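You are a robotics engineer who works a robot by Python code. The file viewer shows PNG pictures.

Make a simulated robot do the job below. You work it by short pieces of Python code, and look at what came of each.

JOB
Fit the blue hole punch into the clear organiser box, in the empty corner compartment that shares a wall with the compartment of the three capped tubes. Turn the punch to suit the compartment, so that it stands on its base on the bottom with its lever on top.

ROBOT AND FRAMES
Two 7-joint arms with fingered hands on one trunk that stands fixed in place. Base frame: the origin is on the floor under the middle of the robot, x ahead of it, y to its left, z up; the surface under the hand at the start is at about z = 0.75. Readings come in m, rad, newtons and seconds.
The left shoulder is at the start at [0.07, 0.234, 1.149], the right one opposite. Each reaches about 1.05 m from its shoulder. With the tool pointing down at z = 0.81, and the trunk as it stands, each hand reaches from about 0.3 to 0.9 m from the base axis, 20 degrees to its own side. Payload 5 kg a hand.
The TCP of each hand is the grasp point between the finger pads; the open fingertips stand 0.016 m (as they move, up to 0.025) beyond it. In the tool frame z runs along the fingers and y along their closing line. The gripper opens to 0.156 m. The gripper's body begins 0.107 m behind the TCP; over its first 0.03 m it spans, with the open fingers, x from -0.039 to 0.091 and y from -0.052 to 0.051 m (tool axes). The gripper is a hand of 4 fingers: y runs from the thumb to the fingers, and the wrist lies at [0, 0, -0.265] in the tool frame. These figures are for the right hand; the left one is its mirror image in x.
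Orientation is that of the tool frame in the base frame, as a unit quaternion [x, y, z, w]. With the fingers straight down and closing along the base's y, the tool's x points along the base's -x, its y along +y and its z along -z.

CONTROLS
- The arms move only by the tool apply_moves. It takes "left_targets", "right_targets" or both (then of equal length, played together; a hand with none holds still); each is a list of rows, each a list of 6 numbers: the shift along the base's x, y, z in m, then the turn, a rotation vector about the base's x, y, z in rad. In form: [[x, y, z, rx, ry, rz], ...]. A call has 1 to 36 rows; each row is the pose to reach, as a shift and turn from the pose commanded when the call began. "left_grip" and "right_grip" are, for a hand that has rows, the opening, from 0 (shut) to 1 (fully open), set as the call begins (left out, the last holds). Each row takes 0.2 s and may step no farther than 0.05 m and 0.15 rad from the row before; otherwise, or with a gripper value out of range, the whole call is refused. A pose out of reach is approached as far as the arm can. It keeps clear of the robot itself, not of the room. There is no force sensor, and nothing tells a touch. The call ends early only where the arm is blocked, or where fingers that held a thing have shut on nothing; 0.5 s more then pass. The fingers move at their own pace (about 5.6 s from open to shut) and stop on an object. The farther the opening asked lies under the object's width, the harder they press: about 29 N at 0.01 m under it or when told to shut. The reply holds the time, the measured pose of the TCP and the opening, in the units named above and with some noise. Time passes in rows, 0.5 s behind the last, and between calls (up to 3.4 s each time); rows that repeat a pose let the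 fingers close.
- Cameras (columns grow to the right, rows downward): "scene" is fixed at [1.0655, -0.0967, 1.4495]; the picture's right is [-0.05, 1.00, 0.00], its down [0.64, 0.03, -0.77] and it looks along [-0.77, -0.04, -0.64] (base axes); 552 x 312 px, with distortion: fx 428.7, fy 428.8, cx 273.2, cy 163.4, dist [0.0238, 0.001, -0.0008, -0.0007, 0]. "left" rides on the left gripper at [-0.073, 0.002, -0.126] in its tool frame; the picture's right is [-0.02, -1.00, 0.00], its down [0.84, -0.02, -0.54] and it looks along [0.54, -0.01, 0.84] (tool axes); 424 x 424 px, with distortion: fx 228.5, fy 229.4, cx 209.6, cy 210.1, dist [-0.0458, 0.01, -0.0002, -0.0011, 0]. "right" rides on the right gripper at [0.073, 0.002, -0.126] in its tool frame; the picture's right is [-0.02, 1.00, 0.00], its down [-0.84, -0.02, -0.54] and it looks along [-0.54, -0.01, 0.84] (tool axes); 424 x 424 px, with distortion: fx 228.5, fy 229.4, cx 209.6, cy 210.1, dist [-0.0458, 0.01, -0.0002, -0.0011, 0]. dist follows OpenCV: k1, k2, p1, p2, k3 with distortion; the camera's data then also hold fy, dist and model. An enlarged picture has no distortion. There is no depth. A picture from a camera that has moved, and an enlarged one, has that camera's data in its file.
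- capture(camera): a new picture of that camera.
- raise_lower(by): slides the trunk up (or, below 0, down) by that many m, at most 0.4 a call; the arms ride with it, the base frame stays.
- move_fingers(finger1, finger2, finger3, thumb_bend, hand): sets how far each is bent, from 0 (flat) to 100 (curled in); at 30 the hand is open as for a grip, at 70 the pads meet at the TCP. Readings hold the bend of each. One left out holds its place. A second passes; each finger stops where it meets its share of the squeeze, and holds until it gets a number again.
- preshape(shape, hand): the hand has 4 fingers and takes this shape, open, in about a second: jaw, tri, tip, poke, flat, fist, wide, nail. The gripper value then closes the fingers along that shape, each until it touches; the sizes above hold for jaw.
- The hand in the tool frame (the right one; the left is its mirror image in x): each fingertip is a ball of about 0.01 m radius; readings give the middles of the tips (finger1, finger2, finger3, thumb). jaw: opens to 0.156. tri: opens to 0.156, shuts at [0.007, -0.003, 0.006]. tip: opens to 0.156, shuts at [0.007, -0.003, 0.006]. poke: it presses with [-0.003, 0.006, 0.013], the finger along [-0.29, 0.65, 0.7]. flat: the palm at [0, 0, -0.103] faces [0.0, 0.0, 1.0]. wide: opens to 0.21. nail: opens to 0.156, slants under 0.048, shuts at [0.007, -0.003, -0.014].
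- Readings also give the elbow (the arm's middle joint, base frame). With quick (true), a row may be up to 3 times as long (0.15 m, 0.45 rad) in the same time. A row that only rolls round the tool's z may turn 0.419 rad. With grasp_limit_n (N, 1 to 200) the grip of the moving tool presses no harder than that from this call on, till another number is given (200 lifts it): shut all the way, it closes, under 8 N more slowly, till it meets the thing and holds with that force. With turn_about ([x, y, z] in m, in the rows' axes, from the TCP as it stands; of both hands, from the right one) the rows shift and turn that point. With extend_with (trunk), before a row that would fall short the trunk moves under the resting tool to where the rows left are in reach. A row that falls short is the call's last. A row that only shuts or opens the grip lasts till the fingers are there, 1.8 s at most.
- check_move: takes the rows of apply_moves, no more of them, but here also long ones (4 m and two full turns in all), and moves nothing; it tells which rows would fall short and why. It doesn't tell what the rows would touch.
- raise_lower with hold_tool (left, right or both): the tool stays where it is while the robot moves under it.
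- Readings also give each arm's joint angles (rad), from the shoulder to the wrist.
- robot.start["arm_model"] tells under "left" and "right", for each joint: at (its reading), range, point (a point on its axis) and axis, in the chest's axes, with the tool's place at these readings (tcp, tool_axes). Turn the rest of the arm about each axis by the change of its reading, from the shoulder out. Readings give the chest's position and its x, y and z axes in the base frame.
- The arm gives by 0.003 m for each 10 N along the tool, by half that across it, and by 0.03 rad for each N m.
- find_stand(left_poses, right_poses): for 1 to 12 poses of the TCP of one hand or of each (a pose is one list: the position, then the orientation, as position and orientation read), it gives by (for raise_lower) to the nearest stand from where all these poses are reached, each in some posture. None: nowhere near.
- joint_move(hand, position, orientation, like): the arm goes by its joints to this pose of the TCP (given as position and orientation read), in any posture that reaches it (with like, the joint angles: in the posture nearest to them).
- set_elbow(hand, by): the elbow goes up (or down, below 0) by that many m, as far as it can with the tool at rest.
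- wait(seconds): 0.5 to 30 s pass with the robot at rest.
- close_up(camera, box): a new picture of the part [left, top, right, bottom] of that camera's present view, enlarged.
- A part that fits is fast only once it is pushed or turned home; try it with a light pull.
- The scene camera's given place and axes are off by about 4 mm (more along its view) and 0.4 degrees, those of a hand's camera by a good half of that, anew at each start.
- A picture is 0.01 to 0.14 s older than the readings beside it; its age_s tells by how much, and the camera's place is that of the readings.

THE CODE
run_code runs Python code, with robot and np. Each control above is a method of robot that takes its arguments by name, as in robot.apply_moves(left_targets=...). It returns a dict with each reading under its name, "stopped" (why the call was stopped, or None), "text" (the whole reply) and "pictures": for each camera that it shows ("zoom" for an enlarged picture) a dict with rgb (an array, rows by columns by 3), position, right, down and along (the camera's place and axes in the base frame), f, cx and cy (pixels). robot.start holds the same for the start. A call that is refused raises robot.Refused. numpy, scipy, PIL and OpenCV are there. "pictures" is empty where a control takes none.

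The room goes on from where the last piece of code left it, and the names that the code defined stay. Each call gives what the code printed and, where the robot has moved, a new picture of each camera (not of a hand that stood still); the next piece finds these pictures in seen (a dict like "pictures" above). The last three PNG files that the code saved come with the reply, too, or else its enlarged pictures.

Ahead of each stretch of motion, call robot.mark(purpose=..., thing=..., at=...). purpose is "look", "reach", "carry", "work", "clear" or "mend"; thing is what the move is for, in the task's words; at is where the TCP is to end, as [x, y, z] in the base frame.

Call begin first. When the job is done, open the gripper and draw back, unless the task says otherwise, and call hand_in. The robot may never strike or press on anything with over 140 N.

Request:
begin()

```text
The code runs in /workdir/runs/start0.
time: 0.0
left_position: [0.5987, 0.1464, 1.0417]
left_orientation: [0.0, 1.0, 0.0, 0.0]
left_grip_width: 0.1561
left_shape: jaw
left_bend: [30.0, 30.0, 30.0, 30.0]
left_fingertips: [[-0.022, 0.088, 0.0058], [0.0223, 0.088, 0.0059], [0.0219, -0.0876, 0.0063], [-0.0224, -0.0882, 0.0068]]
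left_joint angles: [1.449, 0.723, -1.049, 1.559, -1.679, 2.009, -0.782]
left_elbow: [0.3524, 0.4442, 1.1274]
right_position: [0.6298, -0.3881, 1.0096]
right_orientation: [0.0, 1.0, 0.001, -0.001]
right_grip_width: 0.156
right_shape: jaw
right_bend: [30.0, 30.0, 30.0, 30.0]
right_fingertips: [[0.0222, 0.0876, 0.0064], [-0.0222, 0.0866, 0.0065], [-0.0225, -0.0875, 0.0069], [0.0225, -0.0868, 0.0061]]
right_joint angles: [1.182, 1.056, -0.813, 1.77, 1.454, -2.011, -0.956]
right_elbow: [0.259, -0.5291, 1.097]
trunk travel left (down, up): [-0.535, 0.405]
chest position: [0.0006, -0.0005, 1.1497]
chest axes: [[1.0, -0.0002, -0.0002], [0.0002, 1.0, 0.0001], [0.0002, -0.0001, 1.0]]
at 0 s; pictures: scene, right, left
```

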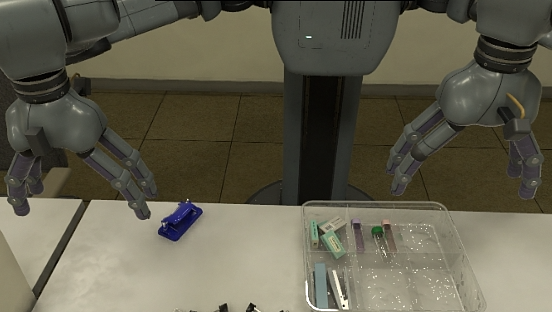

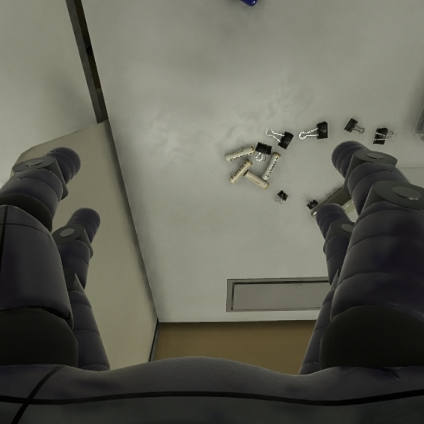

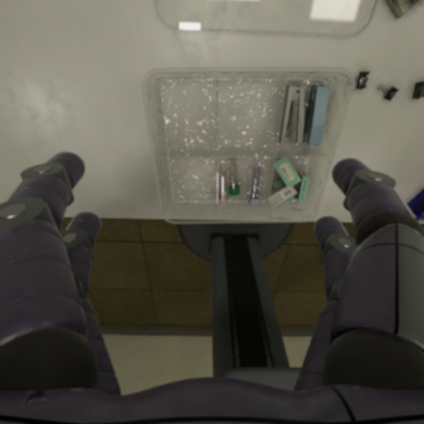

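```python
from PIL import Image
import cv2
print(robot.start.keys())
for k,p in robot.start['pictures'].items():
    print(k,{a:b for a,b in p.items() if a!='rgb'})
print(robot.start['arm_model'])
def zoom(cam,box,name):
    r=robot.close_up(camera=cam,box=box)
    p=r['pictures']['zoom']
    Image.fromarray(p['rgb']).save(name+'.png')
    print(name,p['rgb'].shape,{a:b for a,b in p.items() if a!='rgb'})
    return p
zp=zoom('scene',[140,185,220,250],'zp')
zb=zoom('scene',[290,190,500,312],'zb')
zl=zoom('left',[135,50,365,240],'zl')
```

```text
dict_keys(['stopped', 'text', 'time', 'left_position', 'left_orientation', 'left_grip_width', 'left_shape', 'left_bend', 'left_fingertips', 'left_joint angles', 'left_elbow', 'right_position', 'right_orientation', 'right_grip_width', 'right_shape', 'right_bend', 'right_fingertips', 'right_joint angles', 'right_elbow', 'trunk travel left (down, up)', 'chest position', 'chest axes', 'pictures', 'arm_model'])
scene {'position': array([ 1.0655, -0.0967,  1.4495]), 'right': array([-0.0456,  0.999 ,  0.    ]), 'down': array([ 0.6387,  0.0292, -0.7689]), 'along': array([-0.7681, -0.0351, -0.6393]), 'f': 428.7, 'cx': 273.2, 'cy': 163.4, 'fy': 428.8, 'dist': array([ 0.0238,  0.001 , -0.0008, -0.0007,  0.    ]), 'model': 'radial', 'age_s': 0.029}
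right {'position': array([ 0.5564, -0.3881,  1.1336]), 'right': array([ 2.490e-02,  9.997e-01, -4.000e-04]), 'down': array([ 0.8373, -0.0207,  0.5465]), 'along': array([ 0.5463, -0.014 , -0.8375]), 'f': 228.5, 'cx': 209.6, 'cy': 210.1, 'fy': 229.4, 'dist': array([-0.0458,  0.01  , -0.0002, -0.0011,  0.    ]), 'model': 'radial', 'age_s': 0.015}
left {'position': array([0.6704, 0.1486, 1.169 ]), 'right': array([ 2.310e-02, -9.997e-01, -7.000e-04]), 'down': array([-0.8394, -0.0199,  0.5431]), 'along': array([-0.543 , -0.012 , -0.8397]), 'f': 228.5, 'cx': 209.6, 'cy': 210.1, 'fy': 229.4, 'dist': array([-0.0458,  0.01  , -0.0002, -0.0011,  0.    ]), 'model': 'radial', 'age_s': 0.03}
{'left': {'at': [1.44845, 0.72187, -1.04842, 1.55788, -1.67866, 2.00818, -0.78243], 'range': [[-1.15192, 2.96706], [-0.40143, 2.56563], [-2.56563, 2.56563], [0.03491, 2.51327], [-2.86234, 2.86234], [-2.00713, 2.00713], [-3.00197, 3.00197]], 'point': [[0.0698, 0.1571, 0.0001], [0.0698, 0.2337, 0.0001], [0.1483, 0.3033, -0.0096], [0.3523, 0.4445, -0.0181], [0.4628, 0.3797, 0.036], [0.5983, 0.1473, 0.1579], [0.5984, 0.1473, 0.1029]], 'axis': [[0.0, -1.0, 0.0001], [0.1219, 0.0001, 0.9925], [-0.745, -0.6607, 0.0916], [0.2215, -0.3745, -0.9004], [-0.6388, 0.6419, -0.4242], [0.7086, 0.7056, 0.0005], [-0.0008, 0.0001, 1.0]], 'slides': [False, False, False, False, False, False, False], 'tcp': [0.5985, 0.1473, -0.1067], 'tool_axes': [[-1.0, -0.0008, -0.0008], [-0.0008, 1.0, -0.0001], [0.0008, -0.0001, -1.0]]}, 'right': {'at': [1.18211, 1.0568, -0.81332, 1.76889, 1.45421, -2.0101, -0.95714], 'range': [[-1.15192, 2.96706], [-0.40143, 2.56563], [-2.56563, 2.56563], [0.03491, 2.51327], [-2.86234, 2.86234], [-2.00713, 2.00713], [-3.00197, 3.00197]], 'point': [[0.0698, -0.1569, 0.0001], [0.0698, -0.2335, 0.0001],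 [0.1178, -0.3253, -0.0195], [0.2575, -0.5278, -0.0523], [0.3776, -0.4829, 0.0017], [0.6293, -0.3885, 0.1239], [0.6293, -0.3885, 0.0689]], 'axis': [[0.0, -1.0, 0.0001], [-0.3789, -0.0001, -0.9255], [0.455, -0.8708, -0.1862], [-0.2785, -0.3378, 0.8991], [0.7397, 0.5217, 0.4251], [0.5761, -0.8174, 0.0007], [0.0003, -0.0006, -1.0]], 'slides': [False, False, False, False, False, False, False], 'tcp': [0.6293, -0.3886, -0.1407], 'tool_axes': [[-1.0, -0.0003, -0.0003], [-0.0003, 1.0, -0.0006], [0.0003, -0.0006, -1.0]]}}
zp (315, 552, 3) {'position': array([ 1.0655, -0.0967,  1.4495]), 'right': array([-0.0456,  0.999 ,  0.    ]), 'down': array([ 0.6387,  0.0292, -0.7689]), 'along': array([-0.7681, -0.0351, -0.6393]), 'f': 2077.2, 'cx': 726.4, 'cy': -104.8, 'age_s': 0.029}
zb (315, 552, 3) {'position': array([ 1.0655, -0.0967,  1.4495]), 'right': array([-0.0456,  0.999 ,  0.    ]), 'down': array([ 0.6387,  0.0292, -0.7689]), 'along': array([-0.7681, -0.0351, -0.6393]), 'f': 1107.0, 'cx': -37.0, 'cy': -68.5, 'age_s': 0.029}
zl (424, 424, 3) {'position': array([0.6704, 0.1486, 1.169 ]), 'right': array([ 2.310e-02, -9.997e-01, -7.000e-04]), 'down': array([-0.8394, -0.0199,  0.5431]), 'along': array([-0.543 , -0.012 , -0.8397]), 'f': 406.9, 'cx': 135.8, 'cy': 332.4, 'age_s': 0.03}
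at 0 s; pictures: zp.png, zb.png, zl.png
```

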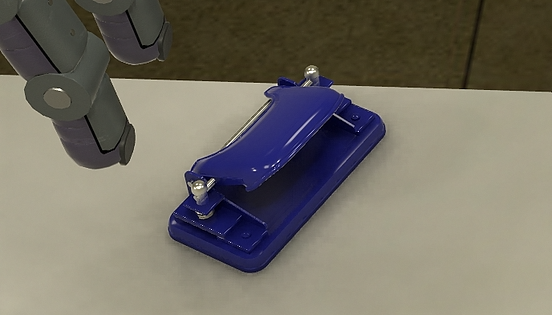

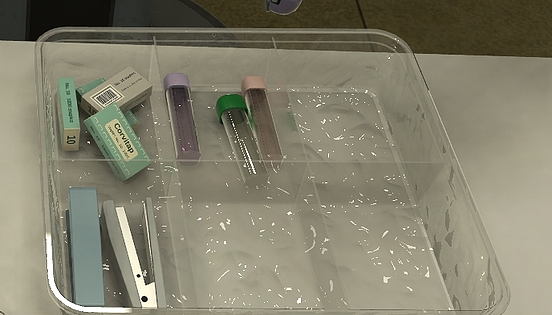

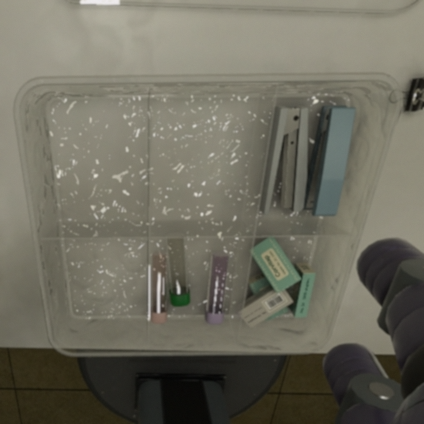

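```python
def zoom(cam,box,name,sc=2):
    r=robot.close_up(camera=cam,box=box)
    p=r['pictures']['zoom']
    im=Image.fromarray(p['rgb']); im=im.resize((im.width*sc,im.height*sc),Image.LANCZOS); im.save(name+'.png')
    p=dict(p); p['sc']=sc
    print(name,p['rgb'].shape,p['f'],p['cx'],p['cy'])
    return p
zb1=zoom('scene',[375,195,475,262],'zb1')
zl1=zoom('left',[150,140,240,230],'zl1')
zp1=zoom('scene',[150,194,210,244],'zp1')
```

```text
zb1 (315, 552, 3) 2015.5 -435.4 -148.4
zl1 (424, 424, 3) 1070.8 280.6 330.0
zp1 (315, 552, 3) 2700.7 861.6 -192.6
at 0 s; pictures: zb1.png, zl1.png, zp1.png
```

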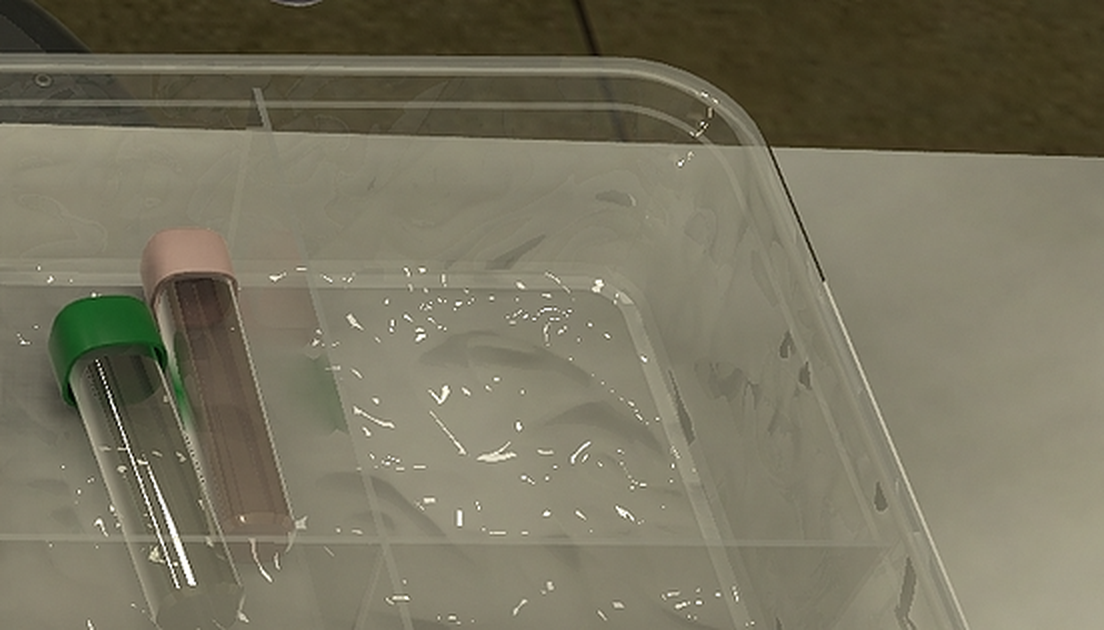

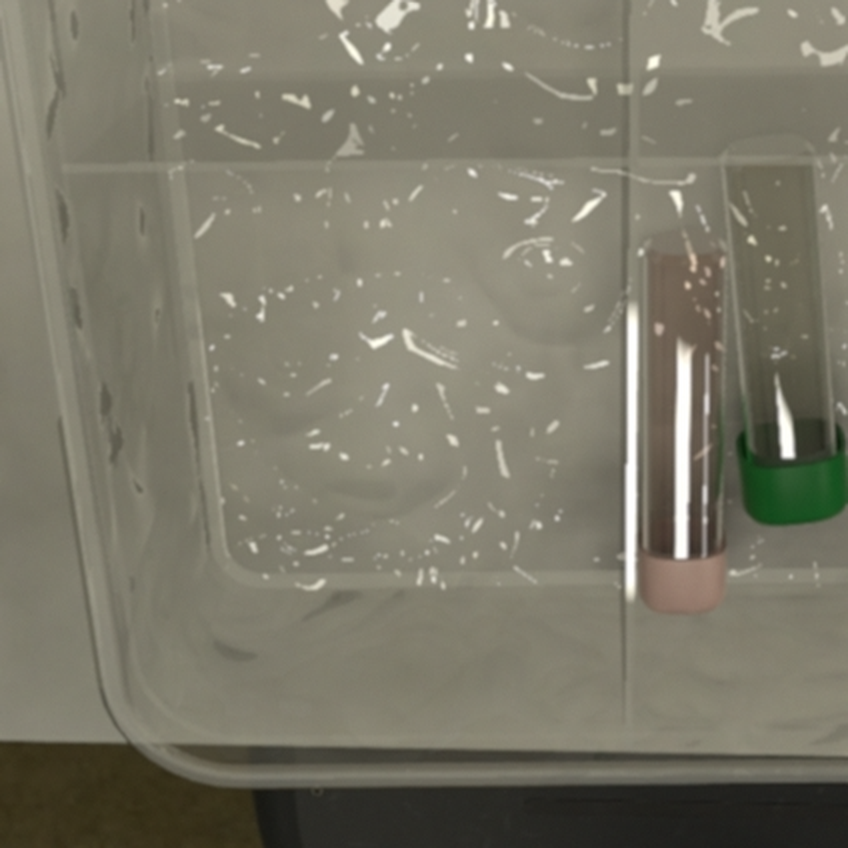

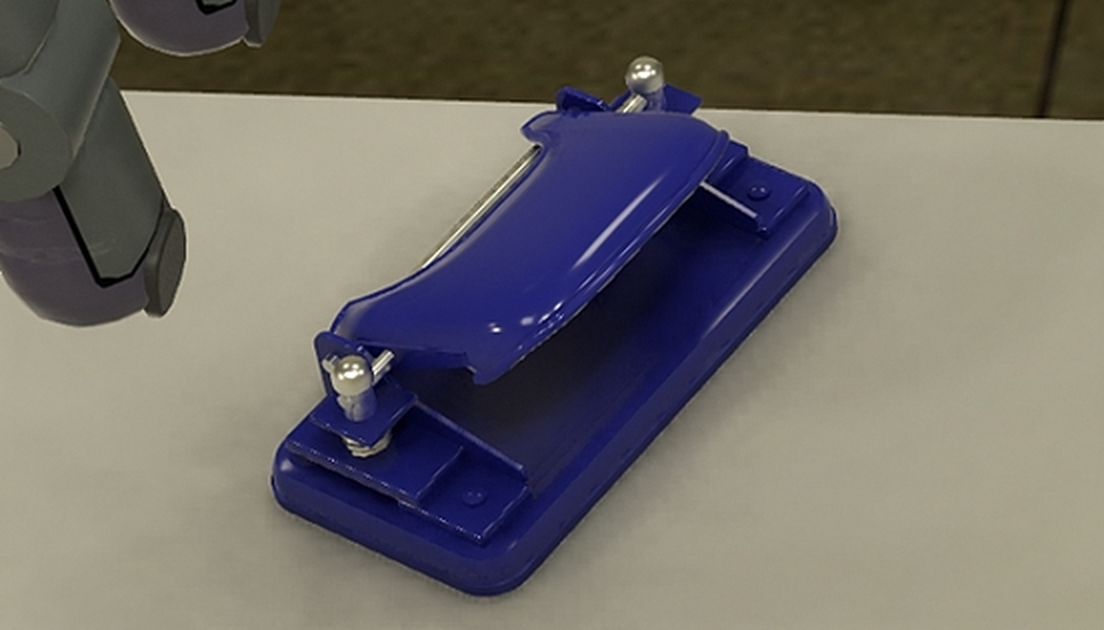

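```python
from scipy.spatial.transform import Rotation as Rot
np.set_printoptions(precision=4,suppress=True)
def ray(p,u,v):
    sc=p.get('sc',1)
    u=(u+0.5)/sc-0.5; v=(v+0.5)/sc-0.5
    fy=p.get('fy',p['f'])
    if 'dist' in p and p['dist'] is not None:
        K=np.array([[p['f'],0,p['cx']],[0,fy,p['cy']],[0,0,1]])
        x,y=cv2.undistortPoints(np.array([[[u,v]]],float),K,np.array(p['dist'])).ravel()
    else:
        x=(u-p['cx'])/p['f']; y=(v-p['cy'])/fy
    d=np.array(p['along'])+x*np.array(p['right'])+y*np.array(p['down'])
    return np.array(p['position']),d/np.linalg.norm(d)
def onz(p,u,v,z):
    o,d=ray(p,u,v); return o+d*(z-o[2])/d[2]
def tri(*obs):
    A=np.zeros((3,3));b=np.zeros(3);rs=[]
    for p,u,v in obs:
        o,d=ray(p,u,v);M=np.eye(3)-np.outer(d,d);A+=M;b+=M@o;rs.append((o,M))
    X=np.linalg.solve(A,b)
    return X,[round(float(np.linalg.norm(M@(X-o))),4) for o,M in rs]
def proj(p,X):
    X=np.atleast_2d(X)-np.array(p['position'])
    c=np.stack([X@np.array(p['right']),X@np.array(p['down']),X@np.array(p['along'])],1)
    x=c[:,0]/c[:,2];y=c[:,1]/c[:,2]
    if 'dist' in p and p['dist'] is not None:
        k1,k2,p1,p2,k3=p['dist'];r2=x*x+y*y;s=1+k1*r2+k2*r2*r2
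        x,y=x*s+2*p1*x*y+p2*(r2+2*x*x),y*s+p1*(r2+2*y*y)+2*p2*x*y
    sc=p.get('sc',1)
    return np.stack([(p['f']*x+p['cx']+.5)*sc-.5,(p.get('fy',p['f'])*y+p['cy']+.5)*sc-.5],1)
print('divider cross top',tri((zb1,385,541),(zl1,632,161)))
print('divider long end at +y wall',tri((zb1,888,546),(zl1,63,169)))
print('divider near end',tri((zb1,257,90),(zl1,629,727)))
print('floor corner',tri((zb1,617,296),(zl1,235,570)))
print('green cap',tri((zb1,108,325),(zl1,795,490)))
print('pink cap',tri((zb1,188,252),(zl1,682,582)))
print('glint',tri((zb1,497,457),(zl1,377,340)))
for z in (0.75,0.755):
    print(z,'table edge scene',onz(zb1,300,131,z),onz(zb1,1000,154,z),'left',onz(zl1,20,741,z),onz(zl1,800,756,z))
for nm,uv in dict(a=(272,490),b=(500,597),c=(838,232)).items():
    print(nm,onz(zp1,*uv,0.75))
print(onz(zp1,351,375,0.785),onz(zp1,644,75,0.785))
```

```text
divider cross top (array([0.5377, 0.1329, 0.7999]), [0.0005, 0.0005])
divider long end at +y wall (array([0.5336, 0.2346, 0.799 ]), [0.0006, 0.0006])
divider near end (array([0.4159, 0.1279, 0.8036]), [0.002, 0.002])
floor corner (array([0.4219, 0.2176, 0.7491]), [0.0003, 0.0003])
green cap (array([0.455 , 0.094 , 0.7688]), [0.0008, 0.0008])
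pink cap (array([0.4297, 0.1163, 0.7658]), [0.0012, 0.0012])
glint (array([0.4789, 0.1805, 0.7544]), [0.0039, 0.0039])
0.75 table edge scene [0.373  0.1537 0.75  ] [0.373  0.3197 0.75  ] left [0.3735 0.2714 0.75  ] [0.3735 0.0848 0.75  ]
0.755 table edge scene [0.3779 0.1519 0.755 ] [0.378  0.3167 0.755 ] left [0.3771 0.27   0.755 ] [0.3771 0.0856 0.755 ]
a [ 0.468  -0.3704  0.75  ]
b [ 0.4893 -0.3267  0.75  ]
c [ 0.4039 -0.2849  0.75  ]
[ 0.4728 -0.35    0.785 ] [ 0.4011 -0.3157  0.785 ]
at 0 s; pictures: none, as the robot has not moved
```

```python
def rect(p,z,x0,x1,y0,y1,res=0.00025,grid=0.02):
    xs=np.arange(x1,x0,-res); ys=np.arange(y1,y0,-res)
    X,Y=np.meshgrid(xs,ys,indexing='ij')
    q=dict(p);q['sc']=1
    uv=proj(q,np.stack([X.ravel(),Y.ravel(),np.full(X.size,z)],1)).astype(np.float32)
    im=cv2.remap(np.ascontiguousarray(p['rgb']),uv[:,0].reshape(X.shape),uv[:,1].reshape(X.shape),cv2.INTER_CUBIC)
    for x in np.arange(np.ceil(x0/grid)*grid,x1,grid):
        r=int(round((x1-x)/res)); cv2.putText(im,'%.2f'%x,(0,r),0,0.4,(255,255,0),1)
        for y in np.arange(np.ceil(y0/grid)*grid,y1,grid):
            c=int(round((y1-y)/res)); cv2.drawMarker(im,(c,r),(255,0,0),cv2.MARKER_CROSS,6,1)
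    for y in np.arange(np.ceil(y0/grid)*grid,y1,grid):
        c=int(round((y1-y)/res)); cv2.putText(im,'%.2f'%y,(c-15,12),0,0.4,(255,255,0),1)
    return im
zb2=zoom('scene',[365,195,495,290],'zb2')
zl2=zoom('left',[140,125,245,230],'zl2')
a=np.hstack([rect(zb2,0.752,0.38,0.58,0.10,0.26),rect(zl2,0.752,0.38,0.58,0.10,0.26)])
Image.fromarray(a).save('r1.png')
a=np.hstack([rect(zb2,0.80,0.38,0.58,0.10,0.26),rect(zl2,0.80,0.38,0.58,0.10,0.26)])
Image.fromarray(a).save('r2.png')
Image.fromarray(rect(zp1,0.753,0.35,0.51,-0.40,-0.26,res=0.0002)).save('r3.png')
```

```text
zb2 (315, 552, 3) 1422.3 -242.2 -104.7
zl2 (424, 424, 3) 914.9 281.0 343.4
at 0 s; pictures: r1.png, r2.png, r3.png
```

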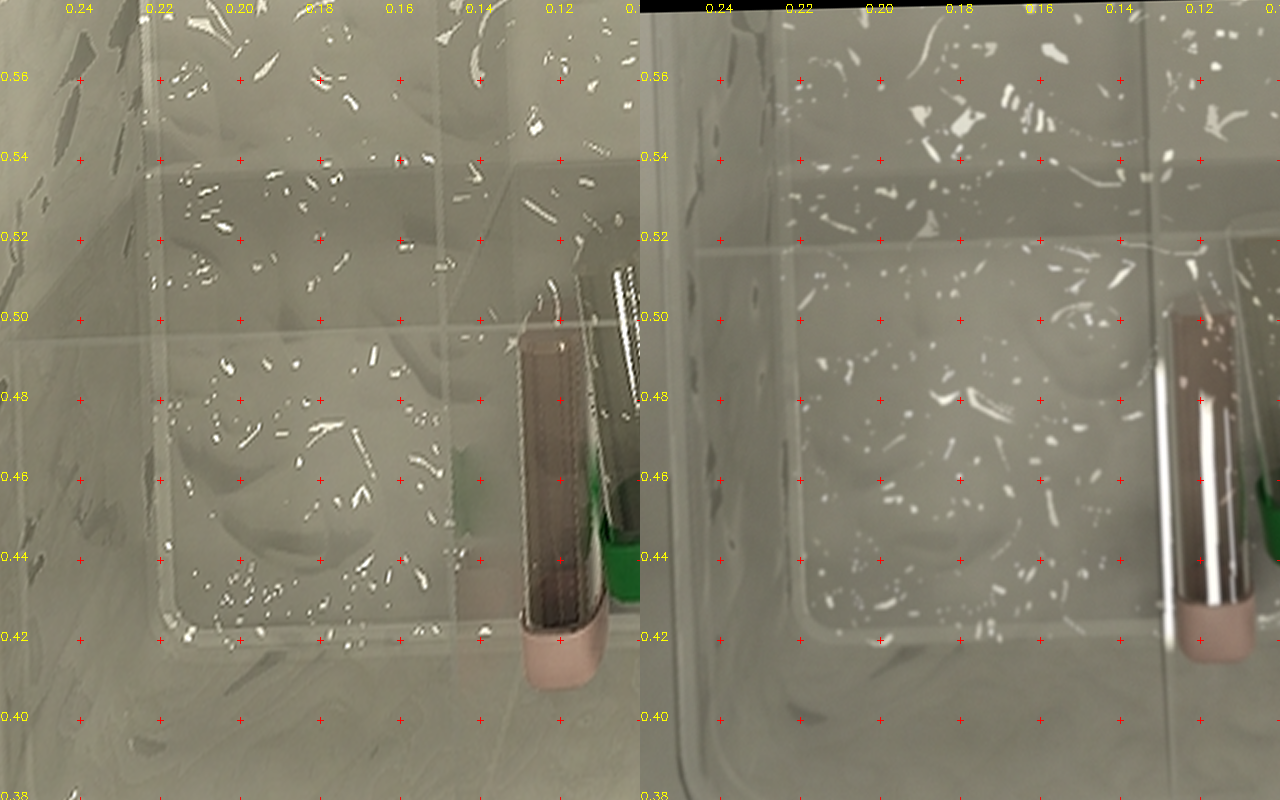

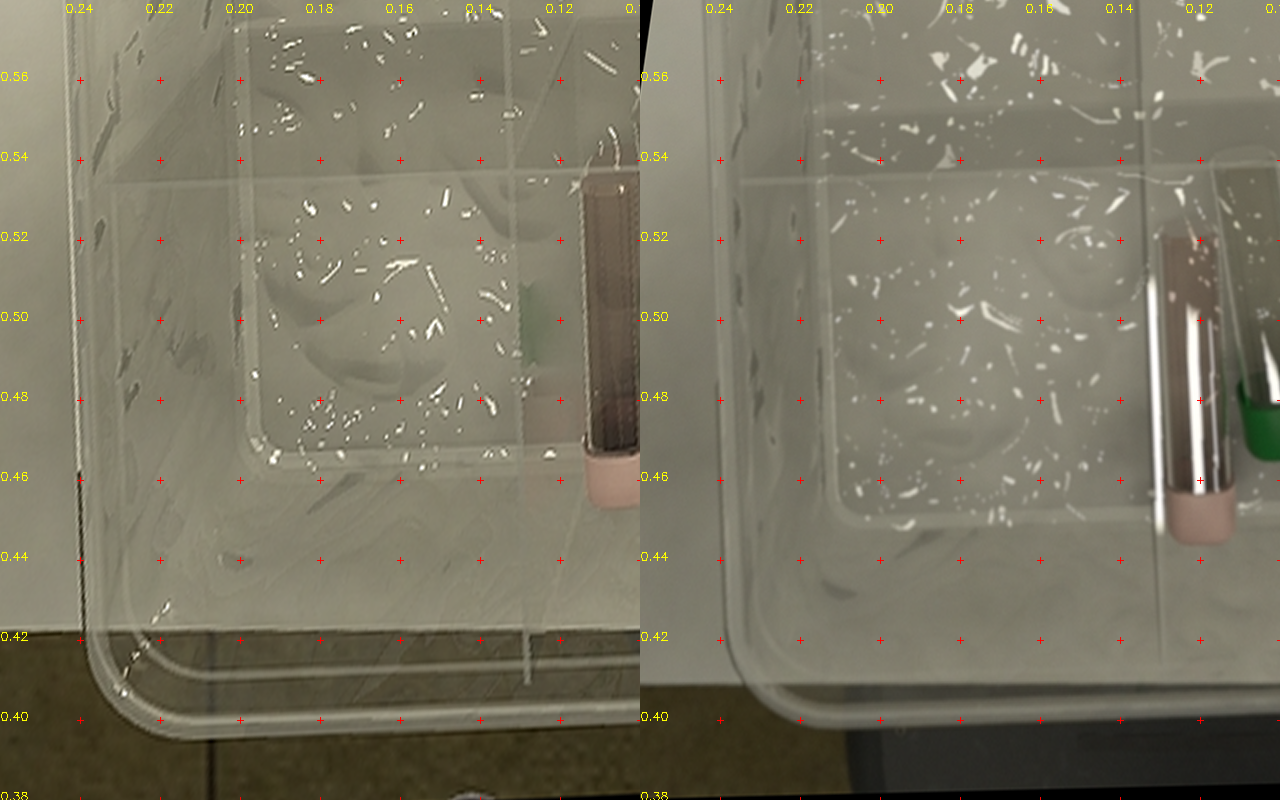

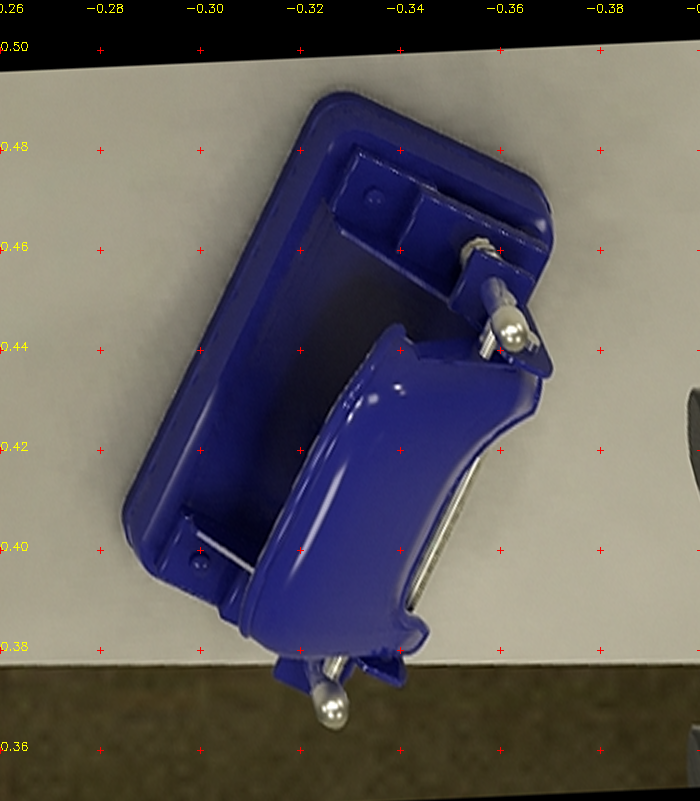

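```python
zh=zoom('scene',[0,70,190,230],'zh')
zh2=zoom('scene',[370,50,552,210],'zh2')
zr=zoom('right',[205,0,285,60],'zr')
```

```text
zh (315, 552, 3) 844.7 561.0 183.4
zh2 (315, 552, 3) 845.1 -9.6 222.7
zr (424, 424, 3) 1166.2 23.0 1154.6
at 0 s; pictures: zh.png, zh2.png, zr.png
```

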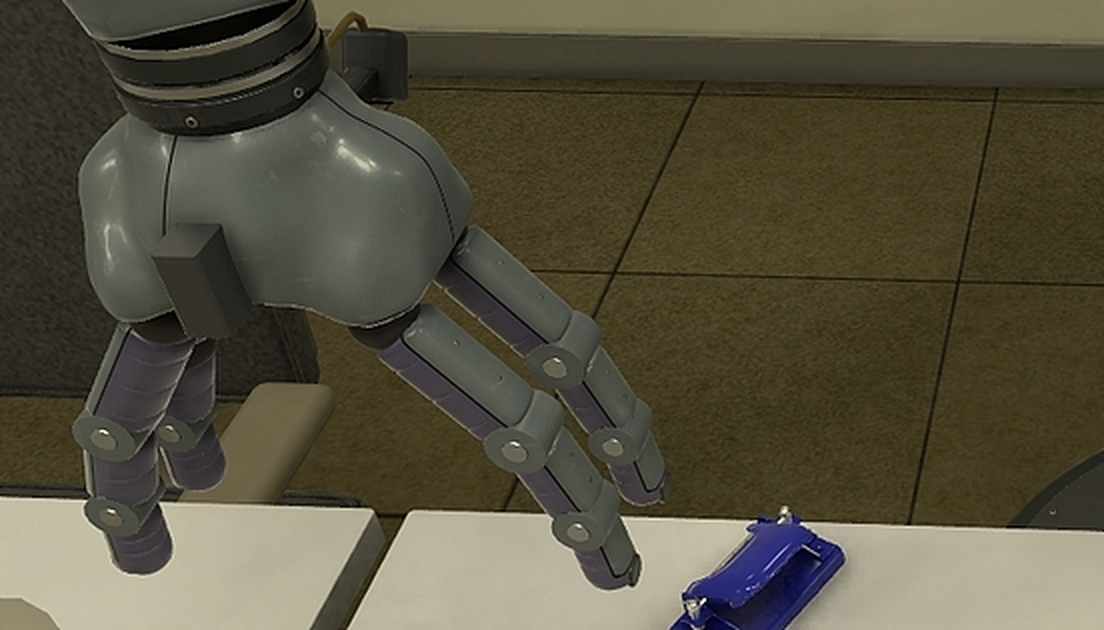

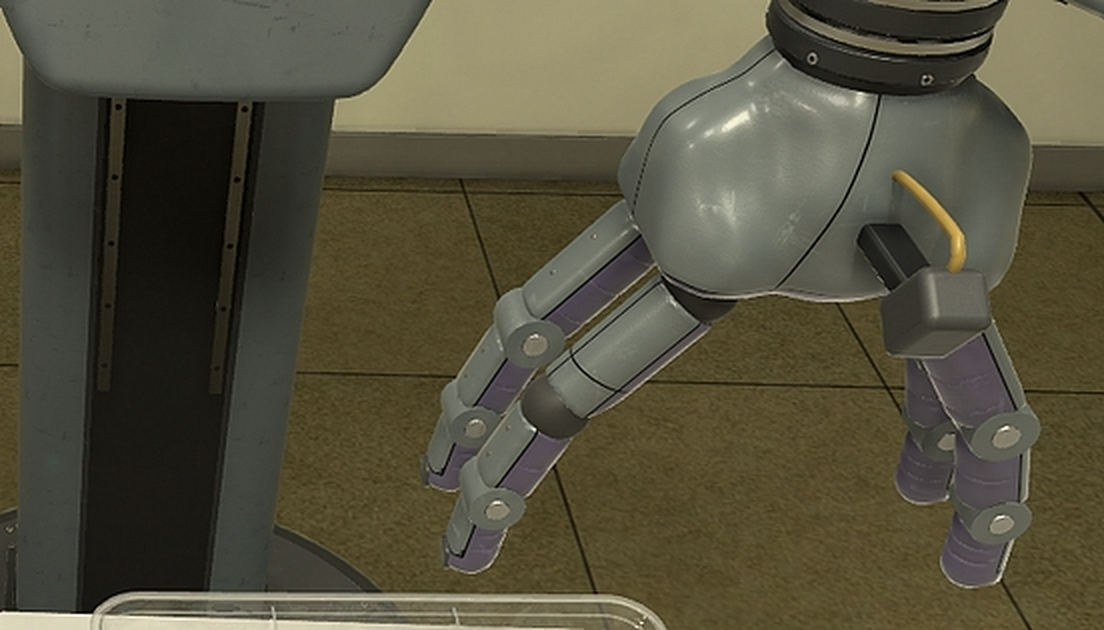

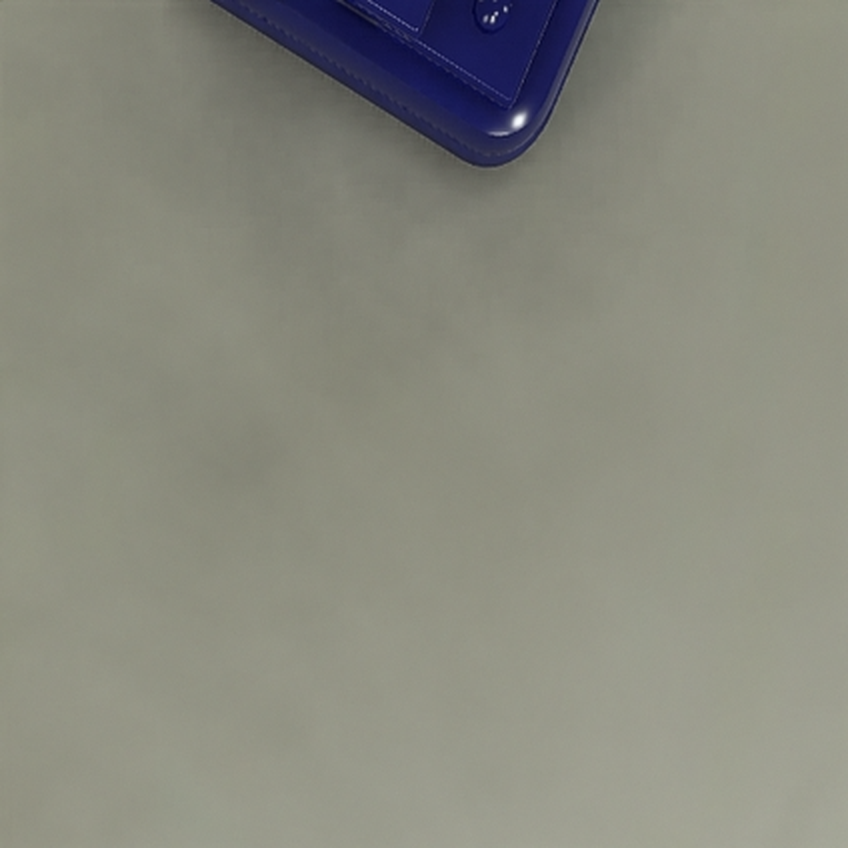

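```python
def onplane(p,u,v,P0,n):
    o,d=ray(p,u,v); return o+d*((np.array(P0)-o)@n)/(d@n)
S=robot.start
Rr=Rot.from_quat(S['right_orientation']).as_matrix(); Pr=np.array(S['right_position'])
for nm,uv,xx in [('pip+',(514,450),-0.034),('dip+',(577,531),-0.033),('pip-',(101,437),-0.034),('dip-',(109,516),-0.033),('base',(385,320),-0.022)]:
    X=onplane(zh,*uv,Pr+Rr[:,0]*xx,Rr[:,0]); print(nm,Rr.T@(X-Pr))
print(tri((zp1,474,496),(zr,491,12)))
print(tri((zp1,484,538),(zr,511,102)))
a=np.radians(-24.5)
P0=Pr.copy()
rows=[list(np.array([0.44,-0.327,0.86])-P0)+[0,0,a],list(np.array([0.44,-0.327,0.785])-P0)+[0,0,a],list(np.array([0.44,-0.327,0.87])-P0)+[0,0,a],list(np.array([0.479,0.177,0.87])-P0)+[0,0,0.035],list(np.array([0.479,0.177,0.79])-P0)+[0,0,0.035]]
print(robot.check_move(right_targets=rows)['text'])
```

```text
pip+ [-0.034   0.0722 -0.0625]
dip+ [-0.033   0.0848 -0.0241]
pip- [-0.034  -0.0672 -0.0628]
dip- [-0.033  -0.0802 -0.0243]
base [-0.022   0.0368 -0.1064]
(array([ 0.4812, -0.3331,  0.7634]), [0.0025, 0.0025])
(array([ 0.4887, -0.3299,  0.7618]), [0.0025, 0.0025])
every row is in reach
right fingertips at the last pose, as now bent (base frame): [[0.454, 0.263, 0.783], [0.498, 0.264, 0.783], [0.504, 0.09, 0.783], [0.46, 0.089, 0.783]]
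at 0 s; pictures: scene
```

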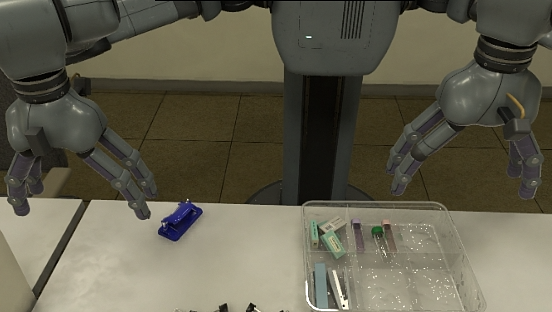

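```python
from scipy.interpolate import CubicSpline
cmdP=np.array(S['right_position']); cmdR=Rot.from_quat([0,1,0,0])
R0=Rot.from_quat([0,1,0,0])
def pose(yaw_deg,roll_deg=0,pitch_deg=0):
    return Rot.from_euler('z',yaw_deg,degrees=True)*Rot.from_euler('y',pitch_deg,degrees=True)*Rot.from_euler('x',roll_deg,degrees=True)*R0
def ease(n):
    t=np.arange(1,n+1)/n; return t*t*(3-2*t)
def play(Ps,Rs,**kw):
    global cmdP,cmdR,last
    rows=[[float(v) for v in list(P-cmdP)+list((R*cmdR.inv()).as_rotvec())] for P,R in zip(Ps,Rs)]
    r=robot.apply_moves(right_targets=rows,**kw); last=r
    cmdP=np.array(Ps[-1]); cmdR=Rs[-1]
    print('stopped',r['stopped'])
    for k in ('time','right_position','right_orientation','right_grip_width','right_bend','right_fingertips','right_joint angles','right_elbow','left_position','chest position'):
        print(k,r.get(k))
    print('pos err',np.array(r['right_position'])-cmdP,'rot err',(Rot.from_quat(r['right_orientation'])*cmdR.inv()).as_rotvec())
    return r
def go(P,R,n,**kw):
    P=np.array(P,float); s=ease(n); rv=(R*cmdR.inv()).as_rotvec()
    return play([cmdP+(P-cmdP)*k for k in s],[Rot.from_rotvec(rv*k)*cmdR for k in s],**kw)
robot.mark(purpose='reach',thing='blue hole punch',at=[0.44,-0.328,0.795])
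r=go([0.445,-0.330,0.875],pose(-24.5),12,right_grip=0.5)
```

```text
stopped None
time 2.8
right_position [0.4444, -0.3308, 0.8732]
right_orientation [0.21, 0.978, -0.001, 0.0]
right_grip_width 0.0773
right_bend [50.0, 50.0, 50.0, 50.0]
right_fingertips [[0.0223, 0.0484, 0.0059], [-0.0215, 0.0484, 0.0064], [-0.0223, -0.0477, 0.0058], [0.0221, -0.0493, 0.0053]]
right_joint angles [0.97, 1.602, -1.007, 2.461, 1.552, -1.534, -0.283]
right_elbow [0.0925, -0.5834, 1.1583]
left_position [0.5989, 0.1463, 1.0416]
chest position [0.0006, -0.0004, 1.1499]
pos err [-0.0006 -0.0008 -0.0018] rot err [-0.002   0.0004  0.0046]
at 3 s; pictures: scene, right
```

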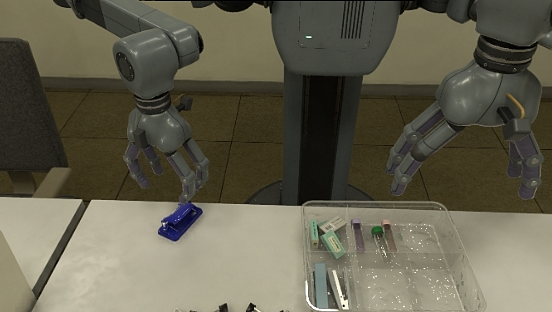

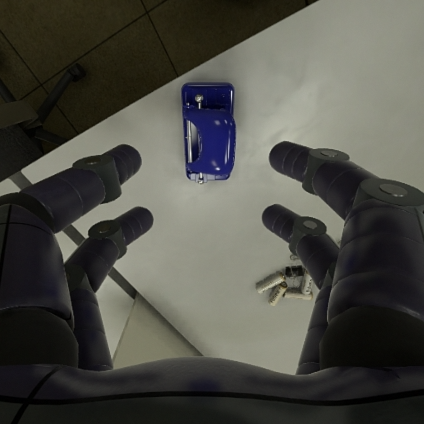

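```python
zr2=zoom('right',[150,72,266,188],'zr2')
zh3=zoom('scene',[105,120,225,245],'zh3')
zp2=zoom('scene',[150,194,210,244],'zp2')
g=(np.power(zr2['rgb']/255.,0.6)*255).astype(np.uint8)
Image.fromarray(g).resize((848,848),Image.LANCZOS).save('zr2.png')
st2=last
```

```text
zr2 (424, 424, 3) 820.5 217.2 503.0
zh3 (315, 552, 3) 1079.2 547.2 109.1
zp2 (315, 552, 3) 2700.7 861.6 -192.6
at 3 s; pictures: zh3.png, zp2.png, zr2.png
```

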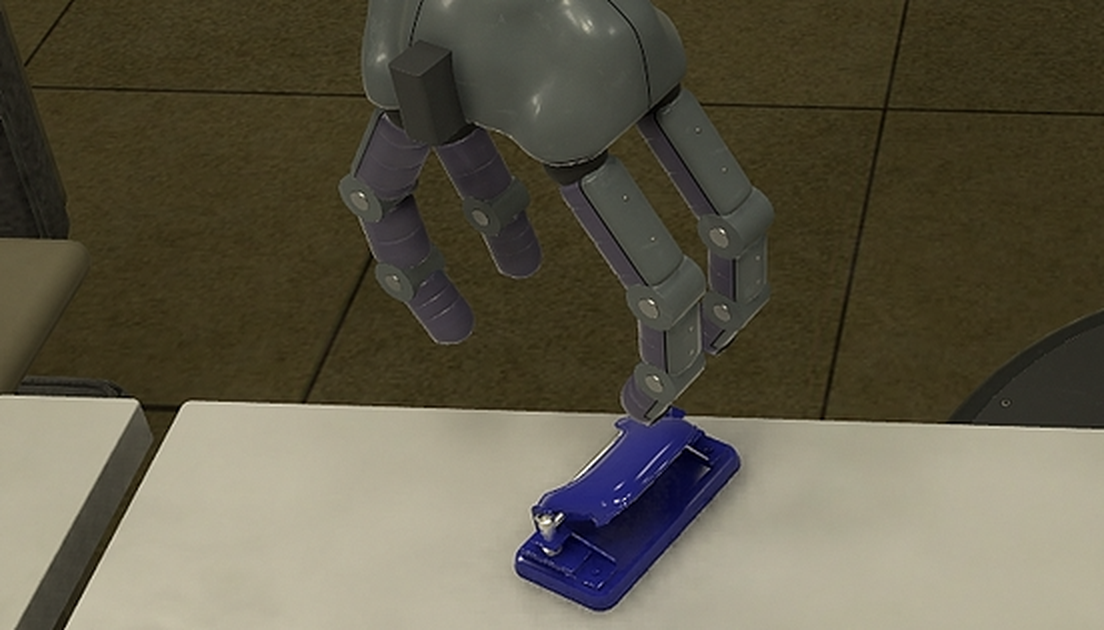

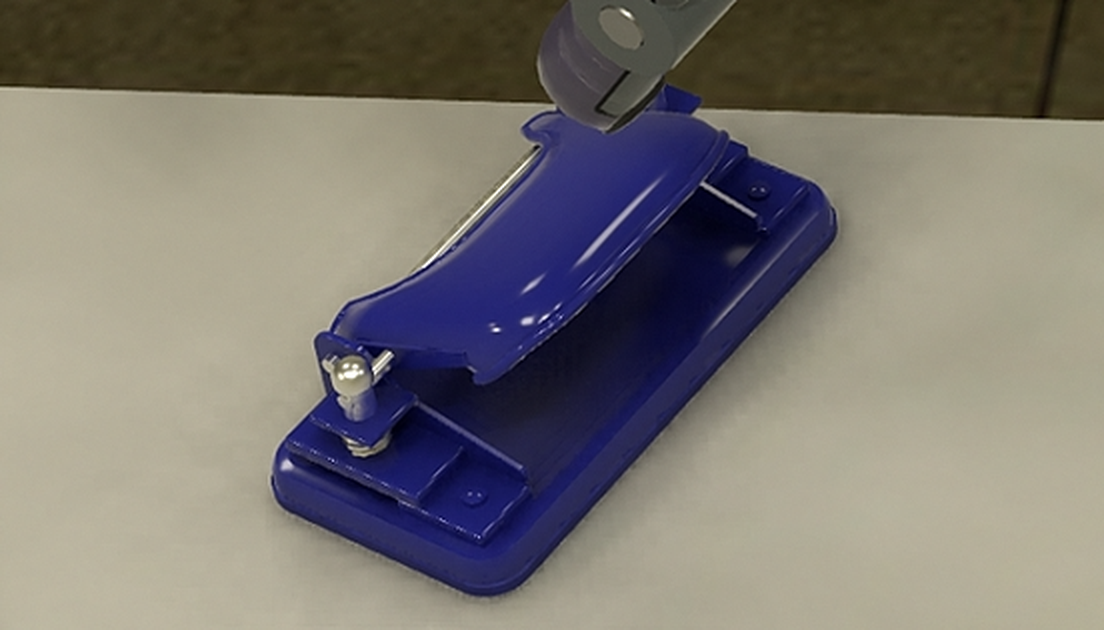

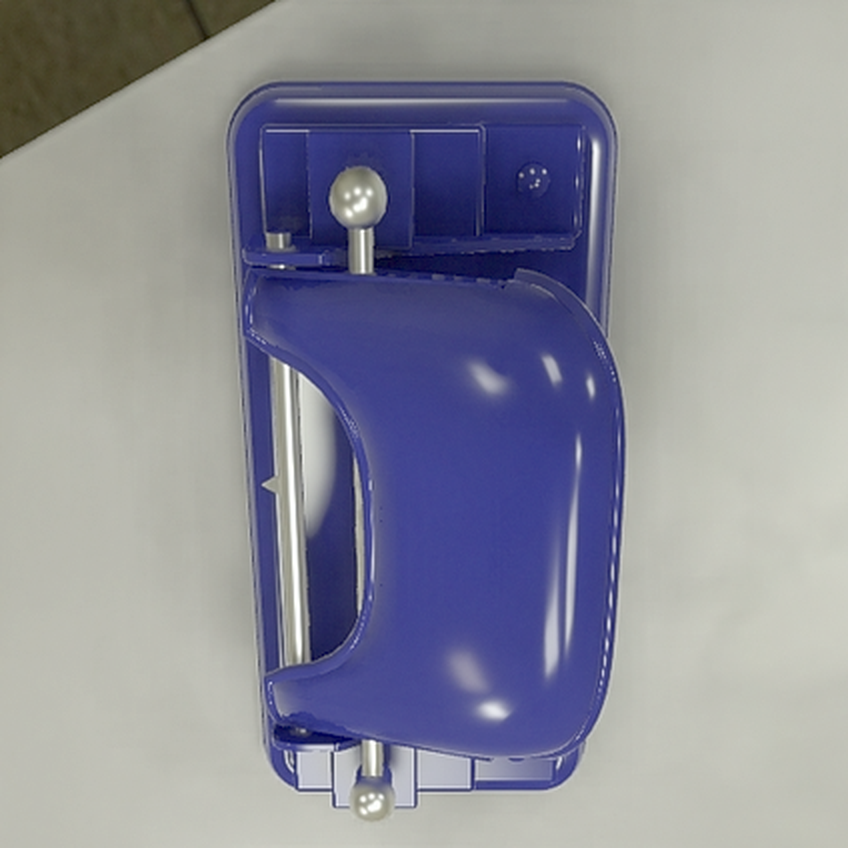

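```python
Rr=Rot.from_quat(st2['right_orientation']).as_matrix(); Pr=np.array(st2['right_position'])
for nm,uv,xx in [('pip+',(649,306),-0.034),('dip+',(654,382),-0.033),('pip-',(359,199),-0.034),('dip-',(393,281),-0.033),('pip+b',(719,236),0.010),('dip+b',(722,311),0.011),('dip-b',(481,216),0.011)]:
    X=onplane(zh3,*uv,Pr+Rr[:,0]*xx,Rr[:,0]); print(nm,Rr.T@(X-Pr))
pts={}
for nm,a,b in [('ballN',(644,75),(357,196)),('ballF',(351,375),(372,800)),('rivN',(759,190),(533,179)),('lipF',(482,383),(513,760)),('lipN',(722,132),(517,270)),('earF',(347,304),(268,680)),('earN',(524,132),(247,335)),('plateF',(484,538),(551,782)),('plateN',(809,186),(584,126)),('topplF',(369,445),(415,806)),('topplN',(700,98),(412,131))]:
    X,e=tri((zp1,*a),(zr2,*b));pts[nm]=X;print(nm,X,e)
ax=pts['ballF']-pts['ballN'];print('yaw',np.degrees(np.arctan2(ax[1],ax[0])),np.linalg.norm(ax))
print('table edge',onz(zr2,0,157,0.75),onz(zr2,270,2,0.75))
for nm,uv in dict(n1=(300,81),n2=(550,82),l1=(226,140),l2=(262,740),r1=(619,140),r2=(609,320),f1=(540,791)).items():
    print(nm,onz(zr2,*uv,0.754))
```

```text
pip+ [-0.034   0.0701 -0.0629]
dip+ [-0.033   0.0652 -0.0225]
pip- [-0.034  -0.063  -0.0627]
dip- [-0.033  -0.058  -0.0227]
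pip+b [ 0.01    0.0696 -0.0621]
dip+b [ 0.011   0.065  -0.0221]
dip-b [ 0.011  -0.0501 -0.0259]
ballN [ 0.3983 -0.3181  0.782 ] [0.0013, 0.0013]
ballF [ 0.47   -0.3525  0.7821] [0.0013, 0.0013]
rivN [ 0.4078 -0.2983  0.7638] [0.0015, 0.0015]
lipF [ 0.4723 -0.3305  0.7836] [0.0019, 0.0019]
lipN [ 0.4134 -0.3027  0.7835] [0.0028, 0.0028]
earF [ 0.449  -0.3589  0.7764] [0.0011, 0.0011]
earN [ 0.407  -0.3385  0.776 ] [0.0015, 0.0015]
plateF [ 0.4874 -0.3299  0.7626] [0.0019, 0.0019]
plateN [ 0.4052 -0.29    0.7625] [0.0015, 0.0015]
topplF [ 0.4774 -0.3492  0.7733] [0.0014, 0.0014]
topplN [ 0.3955 -0.3096  0.7739] [0.0013, 0.0013]
yaw -25.623045933506802 0.07954782897613234
table edge [ 0.3761 -0.3637  0.75  ] [ 0.3763 -0.3221  0.75  ]
n1 [ 0.3858 -0.3224  0.754 ]
n2 [ 0.4    -0.2931  0.754 ]
l1 [ 0.3875 -0.3345  0.754 ]
l2 [ 0.4648 -0.372   0.754 ]
r1 [ 0.4101 -0.2876  0.754 ]
r2 [ 0.4303 -0.2973  0.754 ]
f1 [ 0.4925 -0.3352  0.754 ]
at 3 s; pictures: none, as the robot has not moved
```

```python
def up(p,gam=0.6):
    g=(np.power(p['rgb']/255.,gam)*255).astype(np.uint8); sc=p.get('sc',1)
    return np.array(Image.fromarray(g).resize((g.shape[1]*sc,g.shape[0]*sc),Image.LANCZOS))
def sphere_outline(p,C,r):
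    o=np.array(p['position']);d=C-o;L=np.linalg.norm(d);d/=L
    a=np.cross(d,[1,0,0.1]);a/=np.linalg.norm(a);b=np.cross(d,a)
    t=np.linspace(0,2*np.pi,60);rr=r*L/np.sqrt(L*L-r*r)
    return proj(p,C+rr*(np.outer(np.cos(t),a)+np.outer(np.sin(t),b)))
def drawp(im,uv,col=(255,0,0),closed=False):
    cv2.polylines(im,[np.round(uv*16).astype(np.int32)],closed,col,1,cv2.LINE_AA,4)
def tips_world(st):
    R=Rot.from_quat(st['right_orientation']).as_matrix();return np.array(st['right_position'])+np.array(st['right_fingertips'])@R.T
zf1=zoom('right',[60,130,180,250],'zf1');zf2=zoom('right',[245,130,365,250],'zf2')
ims=[]
for p in (zf1,zf2):
    im=up(p)
    for C in tips_world(st2): drawp(im,sphere_outline(p,C,0.0098))
    ims.append(im)
Image.fromarray(np.hstack(ims)).save('o1.png')
zh4=zoom('scene',[115,135,215,210],'zh4')
im=up(zh4)
for C in tips_world(st2): drawp(im,sphere_outline(zh4,C,0.0098))
Image.fromarray(im).save('zh4.png')
import os
os.remove('zf1.png');os.remove('zf2.png')
print(zr2['position'],zr2['right'],zr2['down'],zr2['along']); print(zf1['position'],zf1['right'],zf1['along'],zf2['position'],zf2['right'],zf2['along'])
```

```text
zf1 (424, 424, 3) 786.8 525.9 282.5
zf2 (424, 424, 3) 779.6 -121.0 282.2
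zh4 (315, 552, 3) 1799.5 728.6 119.1
[ 0.3794 -0.2994  0.999 ] [ 0.4342  0.9008 -0.0016] [ 0.755 -0.363  0.546] [ 0.4912 -0.2384 -0.8377]
[ 0.3794 -0.2994  0.999 ] [ 0.4342  0.9008 -0.0016] [ 0.4912 -0.2384 -0.8377] [ 0.3794 -0.2994  0.999 ] [ 0.4342  0.9008 -0.0016] [ 0.4912 -0.2384 -0.8377]
at 3 s; pictures: o1.png, zh4.png
```

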